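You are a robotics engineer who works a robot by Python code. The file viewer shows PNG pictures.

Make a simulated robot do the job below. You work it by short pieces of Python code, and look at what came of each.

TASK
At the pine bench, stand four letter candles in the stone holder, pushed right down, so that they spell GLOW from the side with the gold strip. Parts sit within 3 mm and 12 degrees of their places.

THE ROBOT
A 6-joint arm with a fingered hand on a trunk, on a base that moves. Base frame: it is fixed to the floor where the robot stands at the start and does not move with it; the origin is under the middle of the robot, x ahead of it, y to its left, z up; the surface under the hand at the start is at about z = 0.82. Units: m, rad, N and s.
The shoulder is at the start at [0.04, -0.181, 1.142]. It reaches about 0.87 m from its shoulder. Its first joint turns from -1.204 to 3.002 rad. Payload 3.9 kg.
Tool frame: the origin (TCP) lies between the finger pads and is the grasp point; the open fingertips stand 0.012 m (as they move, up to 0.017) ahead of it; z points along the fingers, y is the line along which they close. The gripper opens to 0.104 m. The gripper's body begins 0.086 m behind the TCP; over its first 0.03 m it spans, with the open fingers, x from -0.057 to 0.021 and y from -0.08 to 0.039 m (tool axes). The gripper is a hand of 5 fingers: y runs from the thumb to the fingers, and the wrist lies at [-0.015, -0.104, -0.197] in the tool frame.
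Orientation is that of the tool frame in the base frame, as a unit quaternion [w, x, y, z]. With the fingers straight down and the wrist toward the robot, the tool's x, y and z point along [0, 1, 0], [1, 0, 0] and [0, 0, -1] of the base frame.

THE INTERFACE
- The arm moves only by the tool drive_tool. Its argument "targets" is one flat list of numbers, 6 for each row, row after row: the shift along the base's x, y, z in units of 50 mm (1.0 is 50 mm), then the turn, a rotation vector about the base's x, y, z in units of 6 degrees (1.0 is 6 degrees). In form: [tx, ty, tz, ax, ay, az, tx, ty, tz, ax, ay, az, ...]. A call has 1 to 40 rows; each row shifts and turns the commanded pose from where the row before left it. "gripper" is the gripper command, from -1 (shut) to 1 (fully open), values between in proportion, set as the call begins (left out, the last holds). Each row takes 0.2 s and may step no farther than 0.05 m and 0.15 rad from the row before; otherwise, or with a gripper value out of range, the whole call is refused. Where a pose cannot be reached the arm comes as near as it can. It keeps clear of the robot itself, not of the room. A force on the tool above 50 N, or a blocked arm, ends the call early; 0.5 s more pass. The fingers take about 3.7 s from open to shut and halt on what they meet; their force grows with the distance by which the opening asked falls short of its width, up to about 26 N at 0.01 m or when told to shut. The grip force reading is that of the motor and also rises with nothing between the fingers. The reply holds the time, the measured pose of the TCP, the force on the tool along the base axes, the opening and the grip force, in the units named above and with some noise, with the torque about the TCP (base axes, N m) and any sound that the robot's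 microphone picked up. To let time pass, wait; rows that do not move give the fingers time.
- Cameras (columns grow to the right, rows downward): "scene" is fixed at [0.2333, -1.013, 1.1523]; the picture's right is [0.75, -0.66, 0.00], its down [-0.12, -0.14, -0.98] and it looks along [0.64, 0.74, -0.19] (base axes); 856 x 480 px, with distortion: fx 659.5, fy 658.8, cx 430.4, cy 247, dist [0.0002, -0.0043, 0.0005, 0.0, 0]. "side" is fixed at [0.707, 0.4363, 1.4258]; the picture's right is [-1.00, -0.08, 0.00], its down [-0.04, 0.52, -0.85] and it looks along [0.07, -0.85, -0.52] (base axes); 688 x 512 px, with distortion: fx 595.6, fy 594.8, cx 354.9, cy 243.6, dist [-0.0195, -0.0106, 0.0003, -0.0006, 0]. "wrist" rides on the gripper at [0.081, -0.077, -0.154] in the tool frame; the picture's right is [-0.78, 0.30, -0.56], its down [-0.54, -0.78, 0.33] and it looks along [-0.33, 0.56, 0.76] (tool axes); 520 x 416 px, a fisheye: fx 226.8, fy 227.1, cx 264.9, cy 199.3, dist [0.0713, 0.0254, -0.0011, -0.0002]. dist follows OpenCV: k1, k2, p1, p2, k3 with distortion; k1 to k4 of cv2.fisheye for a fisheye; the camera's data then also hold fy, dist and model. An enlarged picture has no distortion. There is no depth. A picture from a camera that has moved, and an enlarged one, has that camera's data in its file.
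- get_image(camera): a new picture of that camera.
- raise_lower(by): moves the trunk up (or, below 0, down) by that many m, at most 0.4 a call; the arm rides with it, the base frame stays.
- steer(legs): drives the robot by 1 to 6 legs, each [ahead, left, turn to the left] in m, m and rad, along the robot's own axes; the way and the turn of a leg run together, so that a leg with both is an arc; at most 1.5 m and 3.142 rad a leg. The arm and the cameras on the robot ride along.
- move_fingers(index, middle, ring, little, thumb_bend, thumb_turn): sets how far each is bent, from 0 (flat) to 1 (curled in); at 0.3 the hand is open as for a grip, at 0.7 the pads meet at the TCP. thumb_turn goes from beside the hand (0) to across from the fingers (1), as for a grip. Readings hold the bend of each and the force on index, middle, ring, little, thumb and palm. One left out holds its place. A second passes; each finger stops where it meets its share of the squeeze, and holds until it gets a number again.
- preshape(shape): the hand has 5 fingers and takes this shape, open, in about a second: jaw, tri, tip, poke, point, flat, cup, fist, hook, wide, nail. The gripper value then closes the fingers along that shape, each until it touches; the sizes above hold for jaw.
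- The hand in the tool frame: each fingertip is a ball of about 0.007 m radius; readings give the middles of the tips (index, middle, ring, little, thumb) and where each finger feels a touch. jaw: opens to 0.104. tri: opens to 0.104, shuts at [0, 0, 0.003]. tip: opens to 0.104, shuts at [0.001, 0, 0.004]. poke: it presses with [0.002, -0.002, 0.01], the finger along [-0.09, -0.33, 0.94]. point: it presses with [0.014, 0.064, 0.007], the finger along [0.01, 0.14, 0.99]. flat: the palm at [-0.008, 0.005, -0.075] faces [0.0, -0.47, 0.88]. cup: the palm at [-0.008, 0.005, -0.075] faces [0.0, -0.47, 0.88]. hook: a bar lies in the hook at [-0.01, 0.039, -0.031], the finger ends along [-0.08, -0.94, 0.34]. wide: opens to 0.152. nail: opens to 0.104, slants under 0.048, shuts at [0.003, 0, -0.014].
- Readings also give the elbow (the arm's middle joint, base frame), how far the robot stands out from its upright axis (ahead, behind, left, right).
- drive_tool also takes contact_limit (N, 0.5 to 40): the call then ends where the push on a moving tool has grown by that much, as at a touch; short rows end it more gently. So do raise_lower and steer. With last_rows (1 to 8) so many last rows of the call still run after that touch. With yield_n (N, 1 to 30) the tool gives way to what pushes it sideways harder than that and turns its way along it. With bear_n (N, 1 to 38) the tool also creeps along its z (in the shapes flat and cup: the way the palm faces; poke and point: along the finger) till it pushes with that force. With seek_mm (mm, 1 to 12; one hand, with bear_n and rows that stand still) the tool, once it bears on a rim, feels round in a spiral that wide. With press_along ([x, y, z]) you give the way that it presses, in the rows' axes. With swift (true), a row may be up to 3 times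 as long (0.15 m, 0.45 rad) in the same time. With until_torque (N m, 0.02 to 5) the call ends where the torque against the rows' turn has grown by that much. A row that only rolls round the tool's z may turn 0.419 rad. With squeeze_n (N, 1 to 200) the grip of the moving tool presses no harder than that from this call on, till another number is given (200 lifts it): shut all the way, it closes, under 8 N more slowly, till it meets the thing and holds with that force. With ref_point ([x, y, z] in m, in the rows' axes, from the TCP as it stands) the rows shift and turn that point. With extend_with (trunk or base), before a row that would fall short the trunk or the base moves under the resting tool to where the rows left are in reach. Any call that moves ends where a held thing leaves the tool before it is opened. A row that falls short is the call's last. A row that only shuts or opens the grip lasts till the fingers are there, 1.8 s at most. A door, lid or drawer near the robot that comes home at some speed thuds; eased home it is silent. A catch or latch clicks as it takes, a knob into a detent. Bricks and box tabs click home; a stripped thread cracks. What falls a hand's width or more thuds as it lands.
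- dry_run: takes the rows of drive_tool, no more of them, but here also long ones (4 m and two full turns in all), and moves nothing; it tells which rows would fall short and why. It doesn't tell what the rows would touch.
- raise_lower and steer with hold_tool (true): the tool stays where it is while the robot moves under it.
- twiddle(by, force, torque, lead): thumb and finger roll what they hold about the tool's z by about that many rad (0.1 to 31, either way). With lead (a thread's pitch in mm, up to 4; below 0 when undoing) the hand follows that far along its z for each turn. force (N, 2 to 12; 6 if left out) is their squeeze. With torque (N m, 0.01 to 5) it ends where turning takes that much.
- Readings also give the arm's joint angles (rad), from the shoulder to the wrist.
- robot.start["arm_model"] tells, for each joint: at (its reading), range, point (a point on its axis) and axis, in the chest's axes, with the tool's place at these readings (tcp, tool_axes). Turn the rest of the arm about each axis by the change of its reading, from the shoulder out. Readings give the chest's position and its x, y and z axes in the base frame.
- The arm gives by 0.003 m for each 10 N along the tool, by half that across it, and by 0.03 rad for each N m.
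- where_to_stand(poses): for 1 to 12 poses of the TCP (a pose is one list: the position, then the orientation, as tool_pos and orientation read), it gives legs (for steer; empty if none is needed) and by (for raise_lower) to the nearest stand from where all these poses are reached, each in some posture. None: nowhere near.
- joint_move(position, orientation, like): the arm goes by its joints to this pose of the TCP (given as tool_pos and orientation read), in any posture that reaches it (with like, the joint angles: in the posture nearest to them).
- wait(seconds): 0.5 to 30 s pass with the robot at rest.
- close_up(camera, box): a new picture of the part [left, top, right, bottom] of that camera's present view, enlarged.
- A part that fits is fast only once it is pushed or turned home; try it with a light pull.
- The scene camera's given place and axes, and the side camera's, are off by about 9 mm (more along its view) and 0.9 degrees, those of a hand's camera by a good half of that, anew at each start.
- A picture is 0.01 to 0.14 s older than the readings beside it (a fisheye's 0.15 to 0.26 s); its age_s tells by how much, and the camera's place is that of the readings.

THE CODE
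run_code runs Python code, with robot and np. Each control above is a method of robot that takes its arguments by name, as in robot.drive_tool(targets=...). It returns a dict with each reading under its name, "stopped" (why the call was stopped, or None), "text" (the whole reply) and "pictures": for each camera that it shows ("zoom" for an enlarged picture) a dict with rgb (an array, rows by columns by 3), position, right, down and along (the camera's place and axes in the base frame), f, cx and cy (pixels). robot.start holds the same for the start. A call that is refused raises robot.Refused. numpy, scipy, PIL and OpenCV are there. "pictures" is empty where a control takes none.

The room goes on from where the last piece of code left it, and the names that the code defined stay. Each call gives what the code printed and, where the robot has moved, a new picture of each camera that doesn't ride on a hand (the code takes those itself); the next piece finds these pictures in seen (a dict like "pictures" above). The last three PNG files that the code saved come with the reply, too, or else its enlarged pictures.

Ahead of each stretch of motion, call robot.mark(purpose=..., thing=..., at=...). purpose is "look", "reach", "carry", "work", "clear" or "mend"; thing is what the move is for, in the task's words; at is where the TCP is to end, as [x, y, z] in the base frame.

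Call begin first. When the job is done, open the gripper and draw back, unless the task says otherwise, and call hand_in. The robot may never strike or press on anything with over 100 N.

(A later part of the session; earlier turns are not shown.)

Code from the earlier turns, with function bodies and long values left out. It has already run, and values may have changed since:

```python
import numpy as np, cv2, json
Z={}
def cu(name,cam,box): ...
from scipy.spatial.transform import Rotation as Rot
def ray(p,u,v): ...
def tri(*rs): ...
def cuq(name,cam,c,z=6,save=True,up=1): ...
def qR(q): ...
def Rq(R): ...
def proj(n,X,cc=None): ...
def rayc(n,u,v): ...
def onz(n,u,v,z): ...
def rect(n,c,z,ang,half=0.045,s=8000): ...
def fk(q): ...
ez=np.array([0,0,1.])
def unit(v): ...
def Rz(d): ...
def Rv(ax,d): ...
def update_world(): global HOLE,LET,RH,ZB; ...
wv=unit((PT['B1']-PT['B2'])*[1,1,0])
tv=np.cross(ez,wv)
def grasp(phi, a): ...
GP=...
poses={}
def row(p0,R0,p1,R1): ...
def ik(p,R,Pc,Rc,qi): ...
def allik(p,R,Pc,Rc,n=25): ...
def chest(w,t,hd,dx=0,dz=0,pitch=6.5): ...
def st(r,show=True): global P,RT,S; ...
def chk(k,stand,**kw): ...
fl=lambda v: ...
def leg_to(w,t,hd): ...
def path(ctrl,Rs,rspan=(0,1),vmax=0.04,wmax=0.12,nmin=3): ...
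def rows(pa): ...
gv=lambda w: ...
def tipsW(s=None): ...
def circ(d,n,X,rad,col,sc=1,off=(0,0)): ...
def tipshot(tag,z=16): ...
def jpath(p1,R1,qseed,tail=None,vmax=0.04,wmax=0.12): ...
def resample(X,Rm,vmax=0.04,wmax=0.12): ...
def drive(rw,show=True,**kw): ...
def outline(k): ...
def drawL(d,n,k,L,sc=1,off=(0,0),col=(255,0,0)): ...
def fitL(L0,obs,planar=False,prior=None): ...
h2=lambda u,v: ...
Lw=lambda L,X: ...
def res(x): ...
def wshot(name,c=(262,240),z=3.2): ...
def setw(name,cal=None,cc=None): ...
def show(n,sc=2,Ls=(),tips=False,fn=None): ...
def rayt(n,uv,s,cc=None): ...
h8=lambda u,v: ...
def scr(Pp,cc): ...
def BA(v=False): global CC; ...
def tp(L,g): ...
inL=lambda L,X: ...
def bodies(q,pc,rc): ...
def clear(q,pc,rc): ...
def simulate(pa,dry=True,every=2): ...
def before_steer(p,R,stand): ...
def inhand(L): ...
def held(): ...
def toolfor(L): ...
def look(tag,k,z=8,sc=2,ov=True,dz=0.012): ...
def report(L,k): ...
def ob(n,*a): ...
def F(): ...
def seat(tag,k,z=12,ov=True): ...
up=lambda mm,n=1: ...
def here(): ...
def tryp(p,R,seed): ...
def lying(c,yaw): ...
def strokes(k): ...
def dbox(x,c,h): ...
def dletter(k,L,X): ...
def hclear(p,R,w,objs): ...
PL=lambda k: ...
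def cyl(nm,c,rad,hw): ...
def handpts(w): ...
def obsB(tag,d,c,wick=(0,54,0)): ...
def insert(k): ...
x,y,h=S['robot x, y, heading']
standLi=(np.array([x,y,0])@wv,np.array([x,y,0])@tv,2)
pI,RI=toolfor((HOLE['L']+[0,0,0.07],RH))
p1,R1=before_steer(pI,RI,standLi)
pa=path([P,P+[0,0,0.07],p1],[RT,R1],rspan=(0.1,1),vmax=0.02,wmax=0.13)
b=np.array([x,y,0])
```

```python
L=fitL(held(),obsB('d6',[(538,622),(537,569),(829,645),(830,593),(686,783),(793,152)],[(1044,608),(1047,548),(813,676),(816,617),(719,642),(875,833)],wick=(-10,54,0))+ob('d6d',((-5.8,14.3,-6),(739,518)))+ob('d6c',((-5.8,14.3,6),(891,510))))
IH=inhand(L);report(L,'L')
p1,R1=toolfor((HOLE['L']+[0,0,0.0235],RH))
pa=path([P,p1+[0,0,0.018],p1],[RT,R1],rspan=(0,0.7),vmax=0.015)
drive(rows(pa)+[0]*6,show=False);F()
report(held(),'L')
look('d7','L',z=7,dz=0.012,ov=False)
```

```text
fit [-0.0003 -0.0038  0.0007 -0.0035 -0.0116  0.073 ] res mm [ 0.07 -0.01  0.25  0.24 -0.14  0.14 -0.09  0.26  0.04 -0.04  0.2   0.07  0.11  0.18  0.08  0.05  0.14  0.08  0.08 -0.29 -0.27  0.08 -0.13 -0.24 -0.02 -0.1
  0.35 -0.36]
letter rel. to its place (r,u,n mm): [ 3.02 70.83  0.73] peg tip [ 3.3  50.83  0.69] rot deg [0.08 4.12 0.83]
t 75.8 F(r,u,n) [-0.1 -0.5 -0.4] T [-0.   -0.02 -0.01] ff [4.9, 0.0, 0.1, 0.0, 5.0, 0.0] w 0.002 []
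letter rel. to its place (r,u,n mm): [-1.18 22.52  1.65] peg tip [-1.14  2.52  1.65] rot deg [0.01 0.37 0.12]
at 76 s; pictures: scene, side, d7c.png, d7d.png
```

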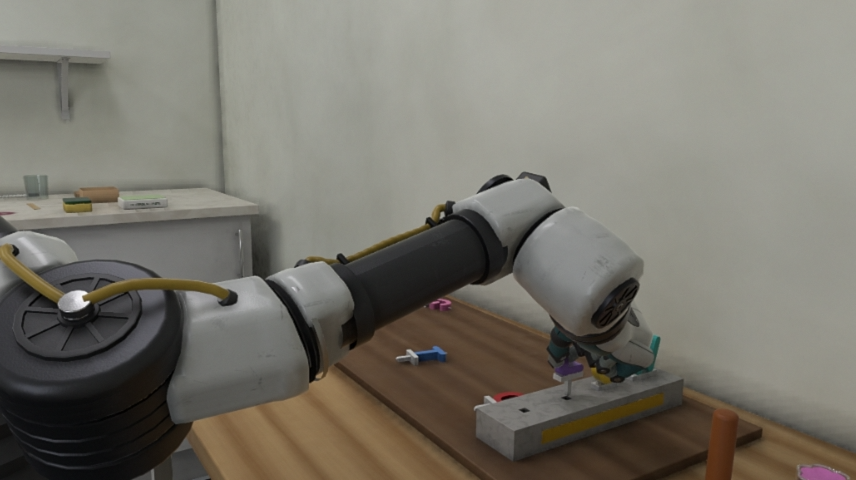

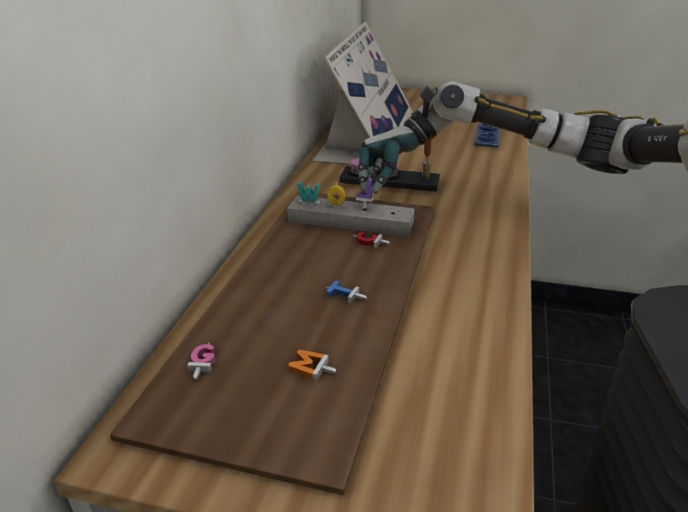

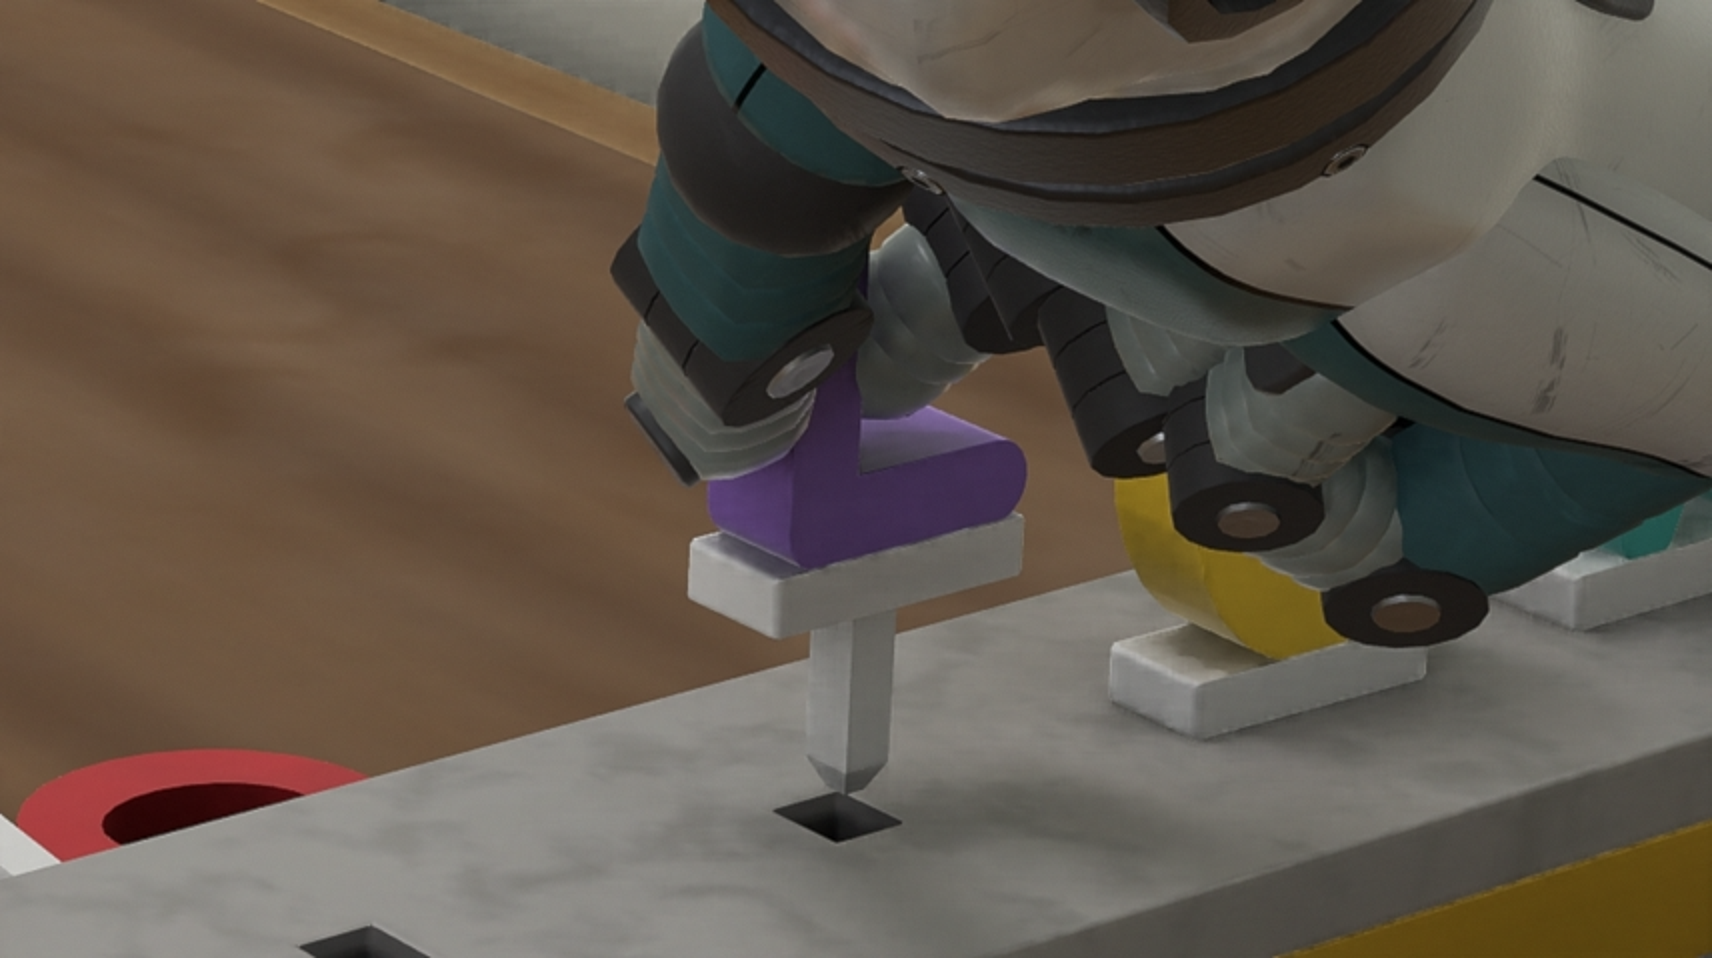

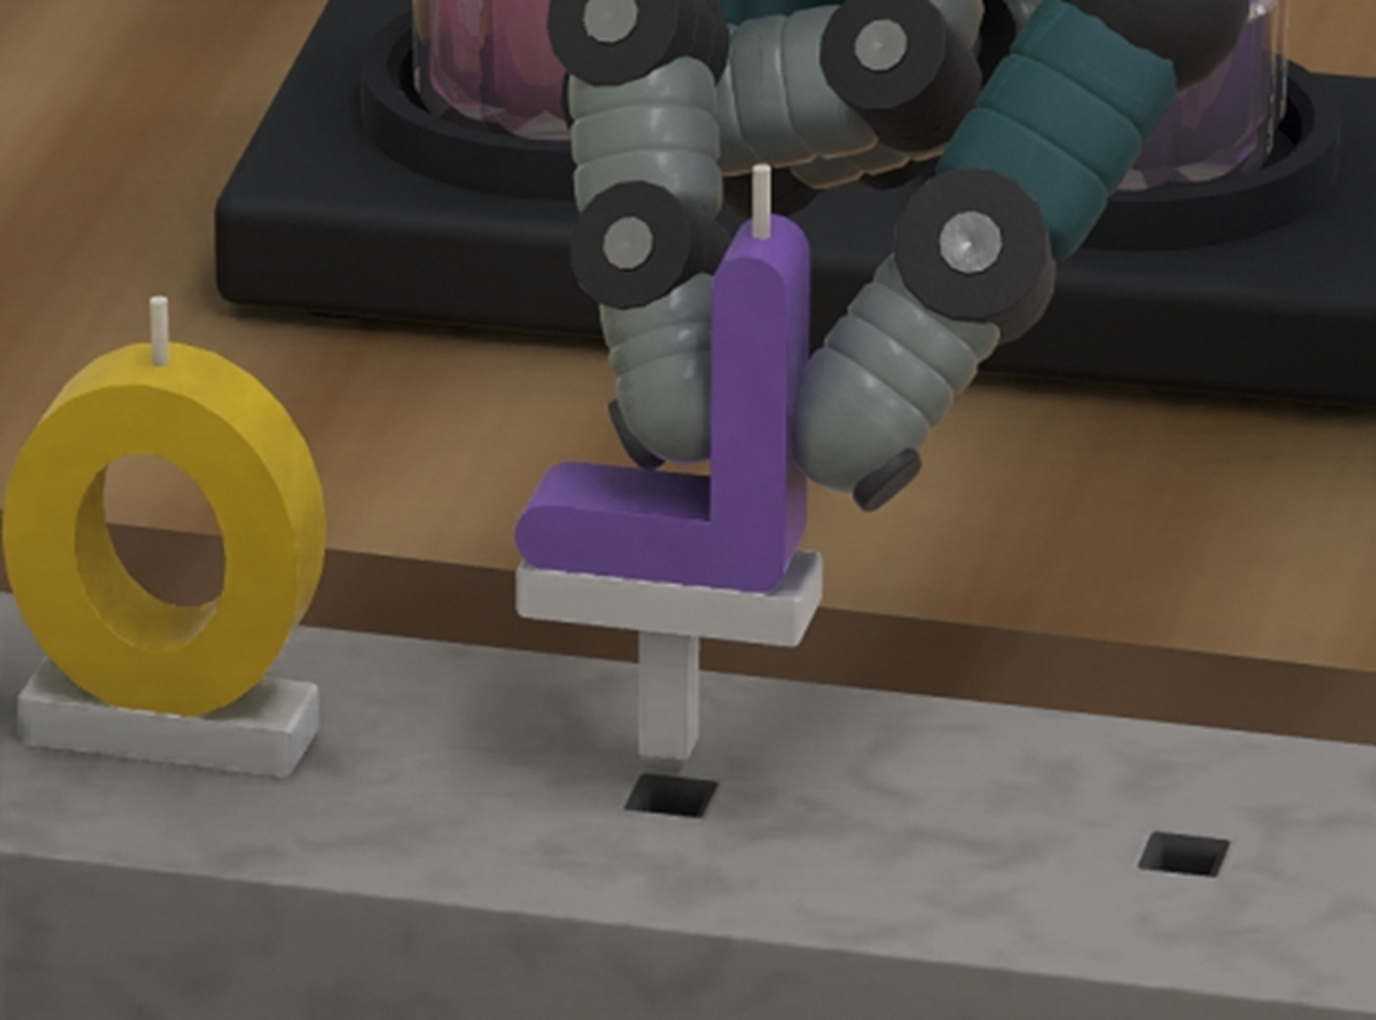

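```python
L=fitL(held(),obsB('d7',[(517,616),(516,565),(795,647),(795,596),None,(762,168)],[(1022,572),(1025,511),(776,640),(779,579),(687,597),(846,789)],wick=(-10,54,0))+ob('d7d',((-5.8,14.3,-6),(711,521)))+ob('d7c',((-5.8,14.3,6),(858,476))))
IH=inhand(L);report(L,'L')
print('hole',(tri(rayc('d7c',*h2(838,817)),rayc('d7d',*h2(671,796)))[0]-HOLE['L'])*1000)
q,ok=ik(*toolfor(PL('L')),*here(),S['joint angles']);c=clear(q,*here());print(c)
if c['awl'][0]>0.02:
    insert('L')
    seat('d8','L',z=9)
```

```text
fit [ 0.002   0.0011  0.0006 -0.0006  0.0001 -0.0071] res mm [-0.06 -0.05  0.05  0.2   0.18  0.03  0.26  0.25  0.1   0.09  0.11  0.06  0.11  0.13 -0.05  0.03 -0.08 -0.02 -0.12  0.11 -0.   -0.35 -0.24 -0.08  0.37 -0.34]
letter rel. to its place (r,u,n mm): [ 0.65 23.17  0.27] peg tip [0.69 3.17 0.28] rot deg [-0.03 -0.04  0.12]
hole [ 0.2121  0.0893 -0.0828]
{'awl': (0.066, 'wr'), 'wall': (0.185, 'palm'), 'bench': (0.068, 'palm')}
t 78.4 F(r,u,n) [0.9 6.2 0.8] T [-0.01  0.02  0.01] ff [11.3, 0.1, 0.1, 0.0, 10.9, 0.0] w 0.0032 []
letter rel. to its place (r,u,n mm): [ 1.17 -0.38 -0.35] peg tip [  1.29 -20.38  -0.39] rot deg [ 0.12 -0.15  0.34]
at 78 s; pictures: scene, side, d8c.png, d8d.png
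```

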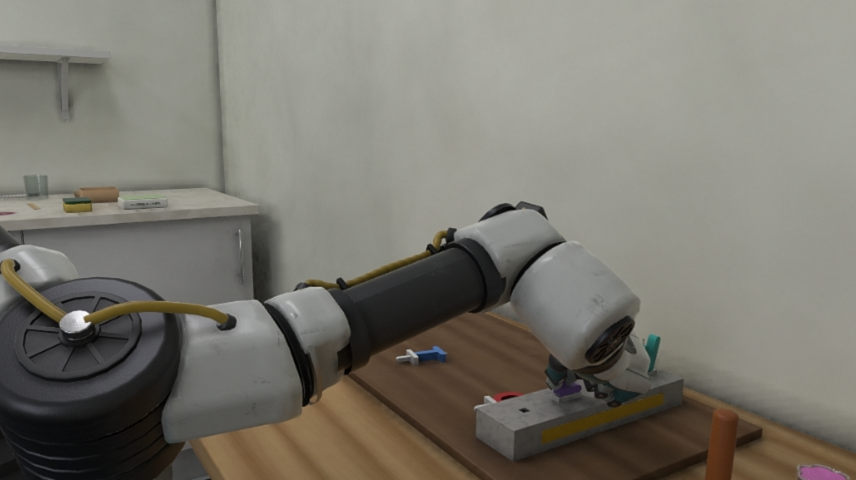

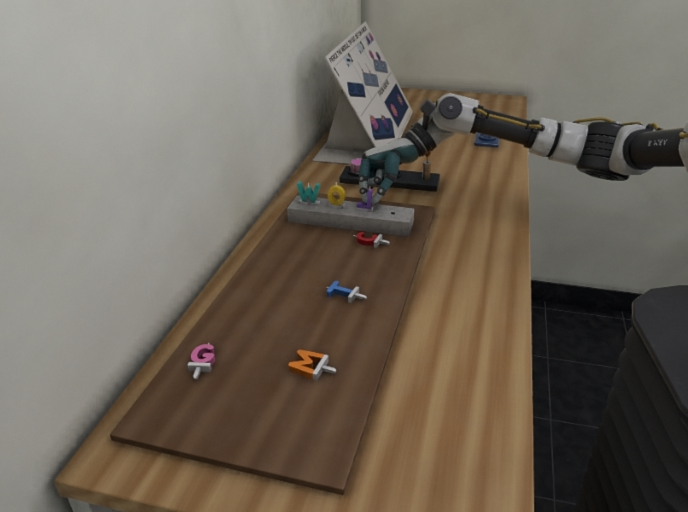

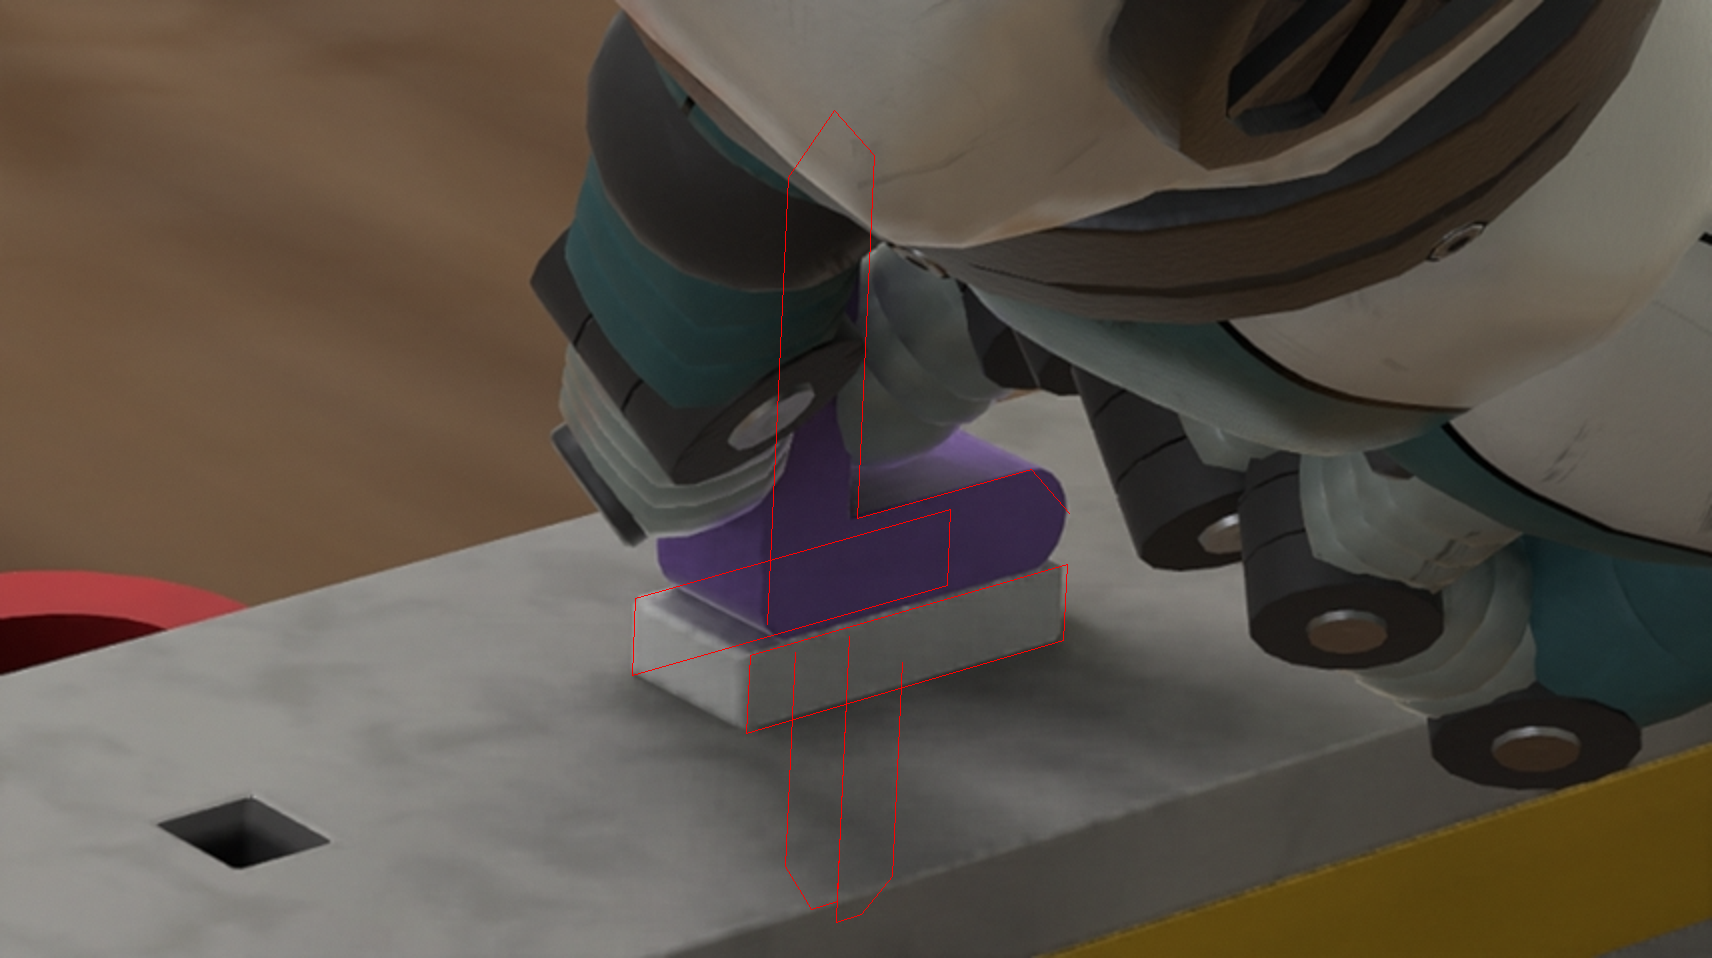

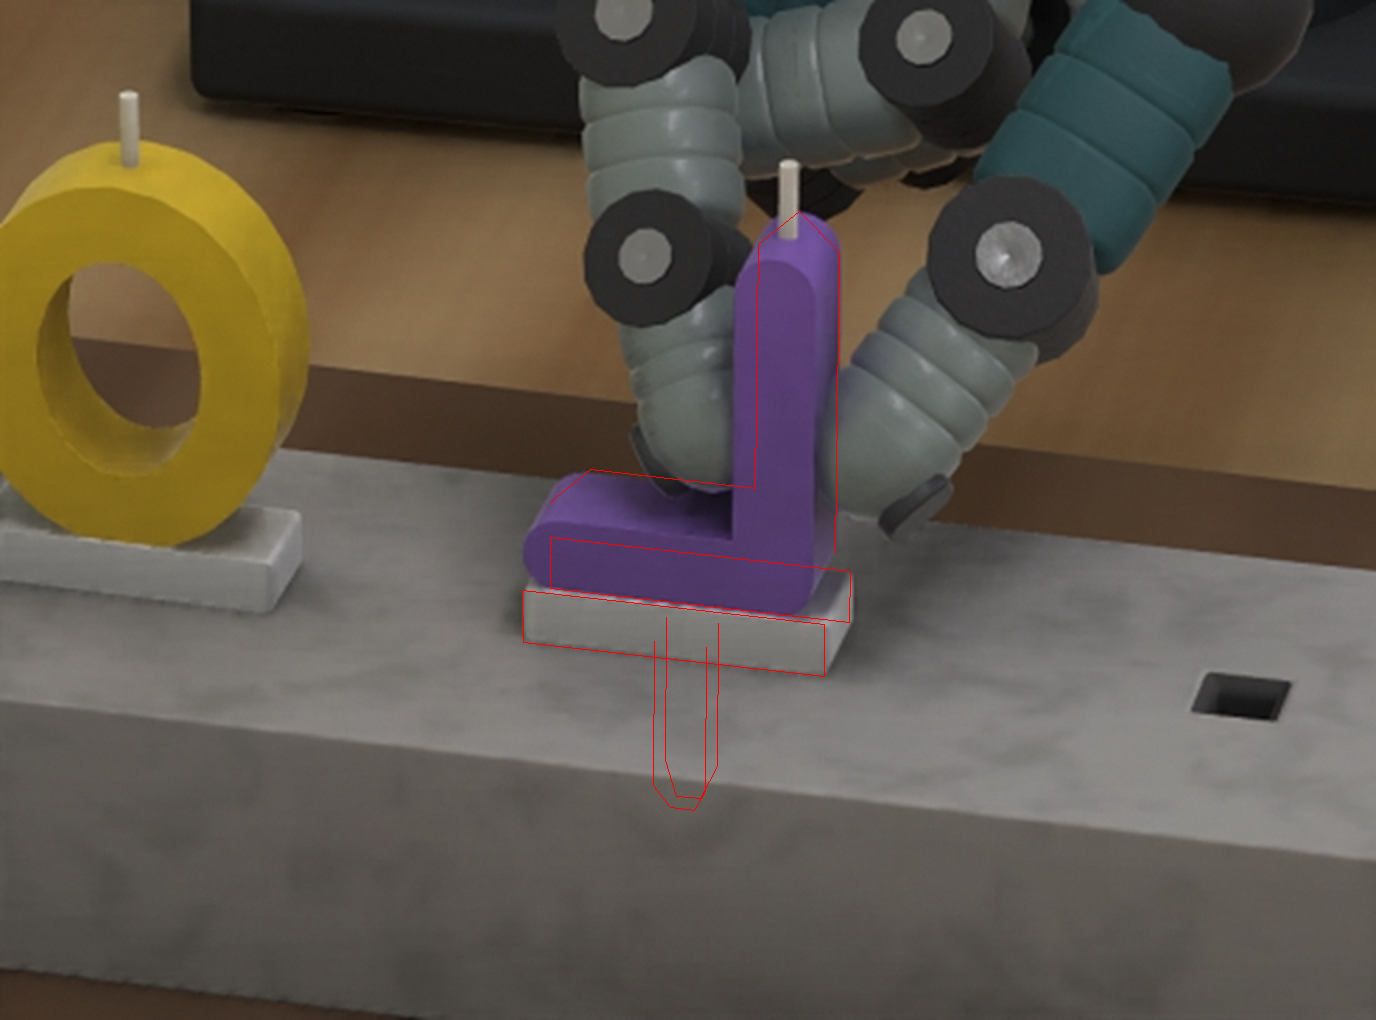

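```python
cuq('wl_c','scene',(560,190),z=1.8,save=False);cuq('wl_d','side',(150,200),z=2,save=False)
tt,zz=np.meshgrid(np.arange(-0.75,0.15,0.002),np.arange(1.2,0.84,-0.002))
def wallim(n,w):
    X=w*wv+tt[...,None]*tv+zz[...,None]*ez;m=proj(n,X).astype(np.float32)
    g=Z[n]['rgb'].astype(np.float32).mean(2)
    im=cv2.remap(g,m[...,0],m[...,1],cv2.INTER_LINEAR,borderValue=np.nan)
    im=np.log(im);return cv2.GaussianBlur(im,(0,0),2)-cv2.GaussianBlur(im,(0,0),8)
for w in np.arange(1.07,1.16,0.005):
    a,b=wallim('scene',w),wallim('side',w);ok=np.isfinite(a)&np.isfinite(b)&(np.abs(a)<0.03)&(np.abs(b)<0.03)
    print(round(w,3),ok.sum(),round(np.corrcoef(a[ok],b[ok])[0,1],3),end=' | ')
print()
for phi,a in [(-36,48),(-40,48),(-40,52),(-44,48)]:
    y=np.array([np.cos(np.radians(phi)),np.sin(np.radians(phi))]);c=np.array([0.0208,0.0125])-0.0255*y
    g=([c[0],c[1],0.003],grasp(phi,a));poses['Gp']=tp(LET['G'],g);poses['Gi']=tp(PL('G'),g)
    print(phi,a,c,hclear(*poses['Gp'],0.047,{'G':LET['G']}),hclear(*poses['Gi'],0.042,{'L':PL('L')}))
    for stand in [(0.224,-0.11,42),(0.224,-0.11,48),(0.224,-0.16,46),(0.224,-0.2,50)]:
        c=chk('Gp',stand);print('   ',stand,None if c is None else (c[0].round(2),clear(c[0],*chest(*stand))))
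    for stand in [(0.224,-0.11,8),(0.224,-0.16,10),(0.224,-0.2,10)]:
        c=chk('Gi',stand);print('   i',stand,None if c is None else (c[0].round(2),clear(c[0],*chest(*stand))))
```

```text
1.07 52488 0.099 | 1.075 53243 0.15 | 1.08 52868 0.114 | 1.085 53962 0.195 | 1.09 55309 0.416 | 1.095 56776 0.579 | 1.1 57741 0.689 | 1.105 58198 0.761 | 1.11 58186 0.763 | 1.115 57924 0.659 | 1.12 57470 0.461 | 1.125 56984 0.192 | 1.13 56519 0.052 | 1.135 55947 0.045 | 1.14 55263 0.103 | 1.145 54517 0.147 | 1.15 53712 0.191 | 1.155 52889 0.198 | 
-36 48 [0.0002 0.0275] {'holder': (320.9, 'thumb'), 'board': (1.1, 'thumb'), 'G': (2.8, 'index')} {'holder': (2.5, 'inail'), 'board': (34.2, 'inail'), 'L': (1.9, 'iDIP')}
    (0.224, -0.11, 42) None
    (0.224, -0.11, 48) None
    (0.224, -0.16, 46) None
    (0.224, -0.2, 50) None
   i (0.224, -0.11, 8) (array([ 0.76,  1.03,  0.  ,  1.03,  1.4 , -1.79,  0.43]), {'awl': (0.082, 'flange'), 'wall': (0.194, 'palm'), 'bench': (0.055, 'palm')})
   i (0.224, -0.16, 10) (array([ 0.53,  1.12,  0.  ,  1.28,  1.58, -1.64,  0.61]), {'awl': (0.082, 'flange'), 'wall': (0.194, 'palm'), 'bench': (0.055, 'palm')})
   i (0.224, -0.2, 10) (array([ 0.5 ,  1.1 ,  0.  ,  1.41,  1.57, -1.6 ,  0.73]), {'awl': (0.082, 'flange'), 'wall': (0.194, 'palm'), 'bench': (0.055, 'palm')})
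-40 48 [0.0013 0.0289] {'holder': (319.4, 'thumb'), 'board': (1.1, 'thumb'), 'G': (2.5, 'index')} {'holder': (2.2, 'inail'), 'board': (33.9, 'inail'), 'L': (1.5, 'iDIP')}
    (0.224, -0.11, 42) None
    (0.224, -0.11, 48) (array([ 0.92,  1.03,  0.  ,  0.52,  1.65, -1.69, -2.66]), {'awl': (0.43, 'elbow'), 'wall': (0.008, 'wr'), 'bench': (0.032, 'cam')})
    (0.224, -0.16, 46) None
    (0.224, -0.2, 50) (array([ 1.03,  0.92,  0.  ,  0.5 ,  1.51, -1.61, -2.6 ]), {'awl': (0.396, 'elbow'), 'wall': (0.008, 'wr'), 'bench': (0.032, 'cam')})
   i (0.224, -0.11, 8) (array([ 0.88,  0.96,  0.  ,  0.91,  1.27, -1.89,  0.4 ]), {'awl': (0.085, 'flange'), 'wall': (0.185, 'cam'), 'bench': (0.054, 'palm')})
   i (0.224, -0.16, 10) (array([ 0.65,  1.05,  0.  ,  1.2 ,  1.49, -1.77,  0.62]), {'awl': (0.085, 'flange'), 'wall': (0.185, 'cam'), 'bench': (0.054, 'palm')})
   i (0.224, -0.2, 10) (array([ 0.6 ,  1.03,  0.  ,  1.34,  1.5 , -1.73,  0.74]), {'awl': (0.085, 'flange'), 'wall': (0.185, 'cam'), 'bench': (0.054, 'palm')})
-40 52 [0.0013 0.0289] {'holder': (314.9, 'thumb'), 'board': (1.1, 'thumb'), 'G': (2.5, 'index')} {'holder': (2.1, 'inail'), 'board': (33.7, 'inail'), 'L': (1.0, 'iDIP')}
    (0.224, -0.11, 42) None
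    (0.224, -0.11, 48) (array([ 0.82,  1.05,  0.  ,  0.57,  1.78, -1.65, -2.7 ]), {'awl': (0.416, 'elbow'), 'wall': (0.013, 'wr'), 'bench': (0.019, 'cam')})
    (0.224, -0.16, 46) (array([ 1.  ,  0.91,  0.  ,  0.52,  1.58, -1.63, -2.67]), {'awl': (0.4, 'elbow'), 'wall': (0.013, 'wr'), 'bench': (0.019, 'cam')})
    (0.224, -0.2, 50) (array([ 0.92,  0.95,  0.  ,  0.6 ,  1.66, -1.56, -2.61]), {'awl': (0.376, 'elbow'), 'wall': (0.013, 'wr'), 'bench': (0.019, 'cam')})
   i (0.224, -0.11, 8) (array([ 0.91,  0.94,  0.  ,  0.92,  1.19, -1.92,  0.37]), {'awl': (0.096, 'flange'), 'wall': (0.183, 'cam'), 'bench': (0.058, 'palm')})
   i (0.224, -0.16, 10) (array([ 0.69,  1.02,  0.  ,  1.2 ,  1.4 , -1.83,  0.59]), {'awl': (0.096, 'flange'), 'wall': (0.183, 'cam'), 'bench': (0.058, 'palm')})
   i (0.224, -0.2, 10) (array([ 0.64,  0.99,  0.  ,  1.34,  1.41, -1.8 ,  0.71]), {'awl': (0.096, 'flange'), 'wall': (0.183, 'cam'), 'bench': (0.058, 'palm')})
-44 48 [0.0025 0.0302] {'holder': (318.3, 'thumb'), 'board': (1.1, 'thumb'), 'G': (2.2, 'index')} {'holder': (2.0, 'inail'), 'board': (33.7, 'inail'), 'L': (1.1, 'iDIP')}
    (0.224, -0.11, 42) (array([ 0.9 ,  0.92,  0.  ,  0.69,  1.61, -1.62, -2.53]), {'awl': (0.404, 'elbow'), 'wall': (0.021, 'wr'), 'bench': (0.032, 'cam')})
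    (0.224, -0.11, 48) (array([ 0.64,  1.1 ,  0.  ,  0.78,  1.89, -1.53, -2.52]), {'awl': (0.391, 'elbow'), 'wall': (0.021, 'wr'), 'bench': (0.032, 'cam')})
    (0.224, -0.16, 46) (array([ 0.83,  0.95,  0.  ,  0.76,  1.66, -1.54, -2.46]), {'awl': (0.374, 'elbow'), 'wall': (0.021, 'wr'), 'bench': (0.032, 'cam')})
    (0.224, -0.2, 50) (array([ 0.78,  0.98,  0.  ,  0.79,  1.71, -1.48, -2.42]), {'awl': (0.354, 'elbow'), 'wall': (0.021, 'wr'), 'bench': (0.032, 'cam')})
   i (0.224, -0.11, 8) (array([ 1.03,  0.9 ,  0.  ,  0.74,  1.1 , -1.96,  0.34]), {'awl': (0.089, 'flange'), 'wall': (0.17, 'cam'), 'bench': (0.053, 'palm')})
   i (0.224, -0.16, 10) (array([ 0.76,  0.99,  0.  ,  1.1 ,  1.39, -1.88,  0.61]), {'awl': (0.089, 'flange'), 'wall': (0.17, 'cam'), 'bench': (0.053, 'palm')})
   i (0.224, -0.2, 10) (array([ 0.69,  0.97,  0.  ,  1.26,  1.43, -1.84,  0.74]), {'awl': (0.089, 'flange'), 'wall': (0.17, 'cam'), 'bench': (0.053, 'palm')})
at 78 s; pictures: 284_zoom.png, 285_zoom.png
```

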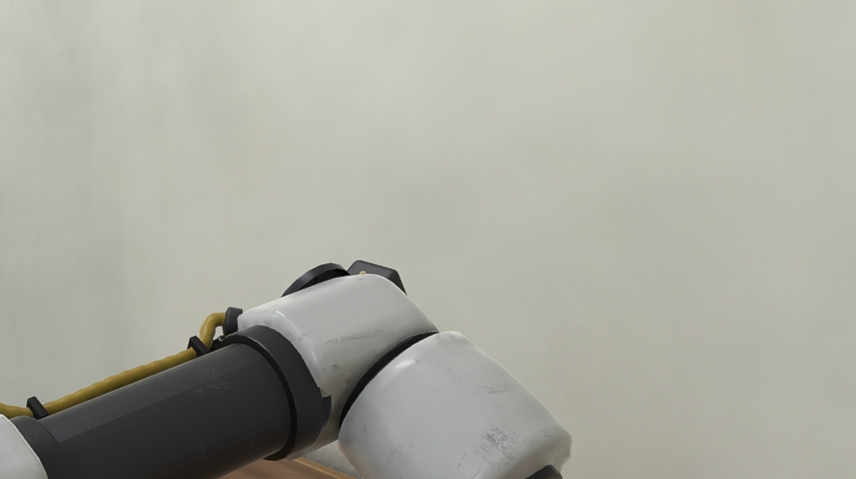

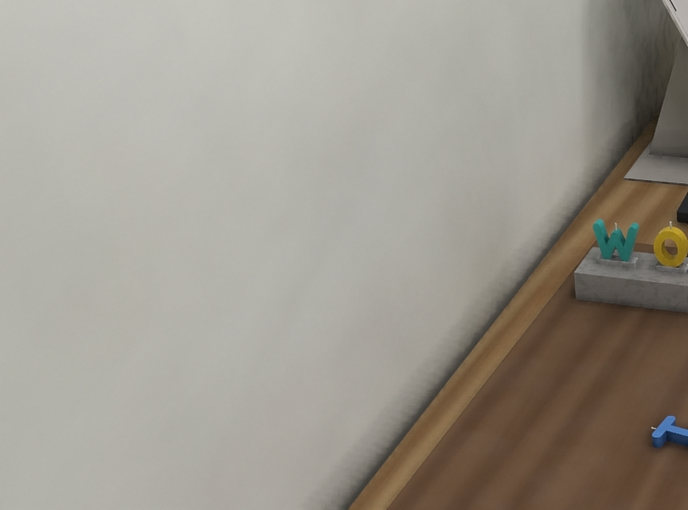

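```python
phi,a=-42,48
y=np.array([np.cos(np.radians(phi)),np.sin(np.radians(phi))]);c=np.array([0.0207,0.0125])-0.0253*y
GP['G']=([c[0],c[1],0.003],grasp(phi,a));poses['Gp']=pG,RGp=tp(LET['G'],GP['G']);poses['Gi']=tp(PL('G'),GP['G'])
standG=(0.225,-0.16,48)
c=chk('Gp',standG);print(c[0].round(2),clear(c[0],*chest(*standG)));qG=c[0]
robot.mark(purpose='clear',thing='letter candle L',at=fl(P+[0,-0.02,0.08]))
drive(up(5,2)+[0]*6,show=False,gripper=gv(0.022));F();print(inL(PL('L'),tipsW()[[0,4]]))
back=RH@unit([0,0.7,0.7])
ha=np.array([0,0.602,0.799])
pa=path([P,P+back*0.035,P+back*0.035+[0,0,0.06]],[RT,RT@Rv(ha,-45)],rspan=(0.3,1),vmax=0.025,wmax=0.14)
simulate(pa)
hc=[hclear(p,R,0.022,{'L':PL('L'),'O':PL('O')}) for p,R in zip(*pa)];print([(h['L'][0],h['O'][0]) for h in hc])
```

```text
[ 0.83  0.98  0.    0.71  1.69 -1.57 -2.51] {'awl': (0.382, 'elbow'), 'wall': (0.015, 'wr'), 'bench': (0.032, 'cam')}
t 79.5 F(r,u,n) [-0.6  0.8  0.1] T [-0.01  0.    0.  ] ff [0.0, 0.1, 0.1, 0.1, 0.0, 0.0] w 0.0221 []
[[  8.7308  25.385    1.7759]
 [-28.9932  24.6008  -1.8227]]
0 True [ 0.77  -0.618  0.89 ] [ 0.4   1.08  1.41  1.63 -0.97  0.28] {'awl': (0.066, 'wr'), 'wall': (0.186, 'palm'), 'bench': (0.068, 'palm')}
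2 True [ 0.768 -0.632  0.911] [ 0.44  1.12  1.38  1.66 -1.01  0.27] {'awl': (0.066, 'flange'), 'wall': (0.185, 'palm'), 'bench': (0.089, 'palm')}
4 True [ 0.767 -0.639  0.934] [ 0.49  1.14  1.39  1.66 -1.06  0.07] {'awl': (0.082, 'flange'), 'wall': (0.18, 'palm'), 'bench': (0.123, 'elbow')}
6 True [ 0.766 -0.641  0.951] [ 0.52  1.16  1.42  1.64 -1.09 -0.14] {'awl': (0.101, 'flange'), 'wall': (0.177, 'palm'), 'bench': (0.129, 'elbow')}
8 True [ 0.766 -0.642  0.969] [ 0.55  1.18  1.46  1.63 -1.11 -0.31] {'awl': (0.121, 'flange'), 'wall': (0.177, 'palm'), 'bench': (0.135, 'elbow')}
9 True [ 0.766 -0.642  0.975] [ 0.56  1.18  1.47  1.63 -1.12 -0.35] {'awl': (0.127, 'flange'), 'wall': (0.177, 'palm'), 'bench': (0.137, 'elbow')}
every row is in reach
[(4.1, 20.3), (6.0, 23.3), (7.9, 28.1), (15.7, 35.2), (22.1, 41.5), (27.6, 47.9), (33.7, 54.6), (40.9, 60.9), (48.0, 67.4), (52.8, 71.8)]
at 80 s; pictures: scene, side
```

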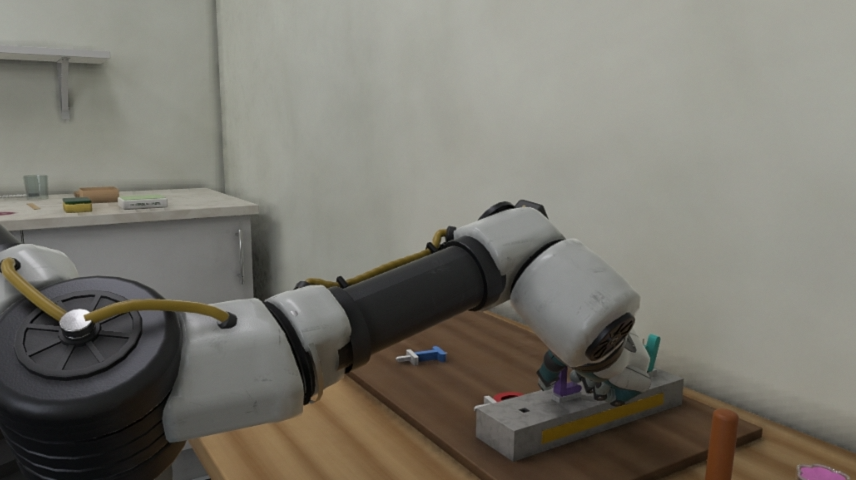

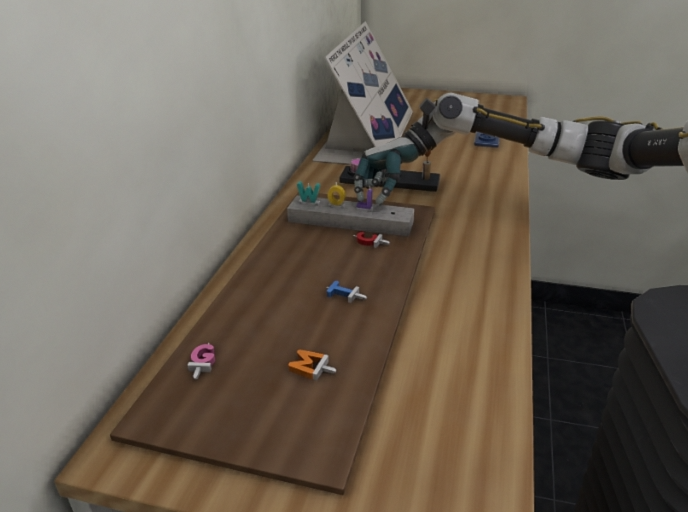

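```python
r=drive(rows(pa),show=False);F()
robot.mark(purpose='reach',thing='letter candle G',at=fl(pG))
if not r['stopped']:
    st(robot.steer(legs=leg_to(*standG)),False);F();print(P,S['robot x, y, heading'],S['joint angles'])
pa=jpath(pG+[0,0,0.03],RGp,qG,wmax=0.145)
simulate(pa,every=2)
hc=[hclear(p,R,0.048,{'G':LET['G']}) for p,R in zip(*pa)];print([(h['G'][0],h['board'][0]) for h in hc])
```

```text
t 81.9 F(r,u,n) [-0.6  0.7 -0.3] T [0.02 0.01 0.01] ff [0.1, 0.0, 0.0, 0.1, 0.1, 0.0] w 0.0236 []
t 84.4 F(r,u,n) [-0.9 -0.6 -0.2] T [0. 0. 0.] ff [0.0, 0.0, 0.1, 0.1, 0.0, 0.0] w 0.0236 []
[ 0.9387 -0.1344  0.9749] [0.1904, -0.2002, 0.837] [0.552, 1.194, 0.0, 1.487, 1.632, -1.11, -0.326]
0 True [ 0.939 -0.134  0.975] [ 0.58  1.17  1.46  1.61 -1.13 -0.35] {'awl': (0.324, 'elbow'), 'wall': (0.068, 'palm'), 'bench': (0.12, 'elbow')}
2 True [ 0.95  -0.149  0.962] [ 0.61  1.15  1.39  1.62 -1.18 -0.56] {'awl': (0.328, 'elbow'), 'wall': (0.062, 'palm'), 'bench': (0.118, 'elbow')}
4 True [ 0.966 -0.173  0.94 ] [ 0.66  1.12  1.26  1.64 -1.26 -0.94] {'awl': (0.336, 'elbow'), 'wall': (0.054, 'flange'), 'bench': (0.116, 'elbow')}
6 True [ 0.977 -0.19   0.919] [ 0.71  1.09  1.14  1.65 -1.35 -1.32] {'awl': (0.344, 'elbow'), 'wall': (0.04, 'wr'), 'bench': (0.114, 'elbow')}
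8 True [ 0.984 -0.199  0.901] [ 0.75  1.06  1.02  1.66 -1.43 -1.69] {'awl': (0.353, 'elbow'), 'wall': (0.028, 'wr'), 'bench': (0.114, 'elbow')}
10 True [ 0.985 -0.202  0.885] [ 0.8   1.04  0.91  1.68 -1.51 -2.05] {'awl': (0.363, 'elbow'), 'wall': (0.02, 'wr'), 'bench': (0.096, 'cam')}
12 True [ 0.983 -0.2    0.875] [ 0.84  1.01  0.81  1.69 -1.57 -2.36] {'awl': (0.371, 'elbow'), 'wall': (0.015, 'wr'), 'bench': (0.067, 'cam')}
13 True [ 0.982 -0.199  0.873] [ 0.85  1.01  0.78  1.69 -1.59 -2.43] {'awl': (0.373, 'elbow'), 'wall': (0.015, 'wr'), 'bench': (0.062, 'cam')}
every row is in reach
[(117.5, 120.5), (111.7, 116.4), (100.4, 107.8), (86.3, 96.9), (74.9, 86.7), (65.2, 77.1), (56.6, 68.1), (49.8, 59.9), (43.9, 52.4), (38.4, 45.8), (33.2, 40.2), (27.1, 35.4), (22.6, 32.3), (20.9, 31.1)]
at 84 s; pictures: scene, side
```

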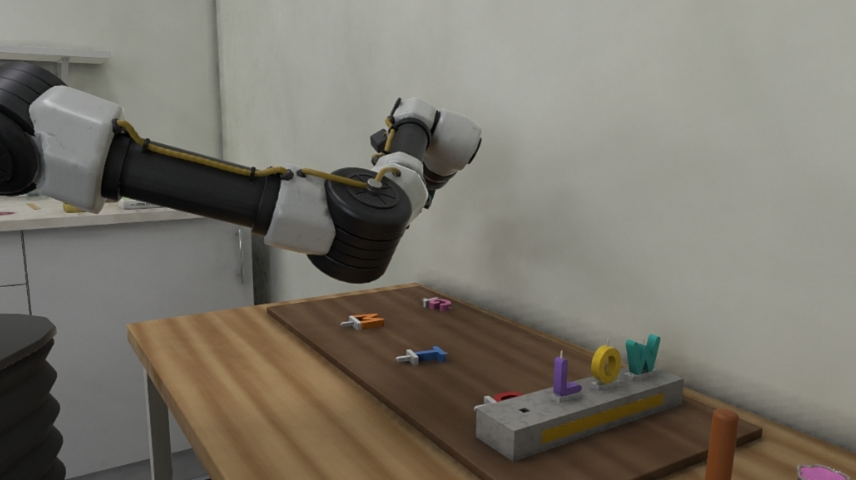

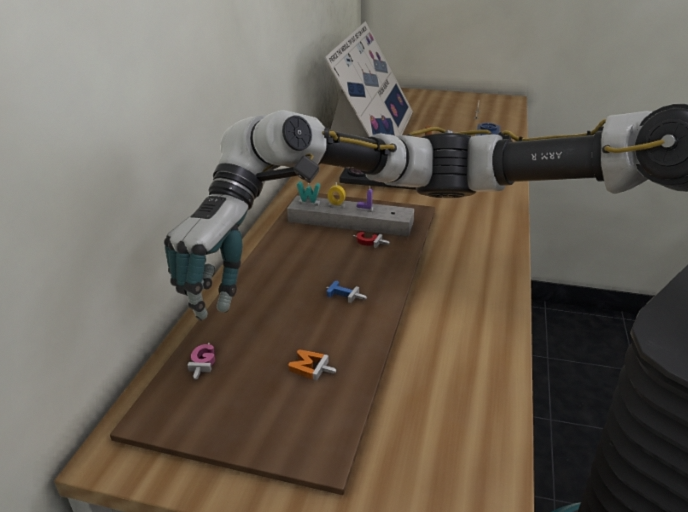

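```python
pa=jpath(pG+[0,0,0.02],RGp,qG,wmax=0.14)
drive(rows(pa)+[0]*6,show=False,gripper=gv(0.049));F()
print('err',(P-pa[0][-1])*1000,np.degrees(Rot.from_matrix(RT@RGp.T).as_rotvec()),inL(LET['G'],tipsW()[[0,4]]))
cG=Lw(LET['G'],(0,20,10))
cuq('g1c','scene',proj('scene',cG),z=9,save=False);show('g1c',2,[('G',LET['G'])],True)
cuq('g1d','side',proj('side',cG),z=7,save=False);show('g1d',2,[('G',LET['G'])],True)
wshot('g1w',c=(262,240),z=4);show('g1w',2,[('G',LET['G'])],True)
```

```text
t 88.3 F(r,u,n) [-0.1  0.   0.2] T [ 0.02 -0.02  0.02] ff [0.1, 0.0, 0.0, 0.0, 0.1, 0.1] w 0.0488 []
err [-0.2789  0.2804 -1.0434] [0.259  0.0014 0.0753] [[ 25.5273   8.1378  21.7775]
 [-22.1443  51.8918  22.7493]]
at 88 s; pictures: scene, side, g1c.png, g1d.png, g1w.png
```

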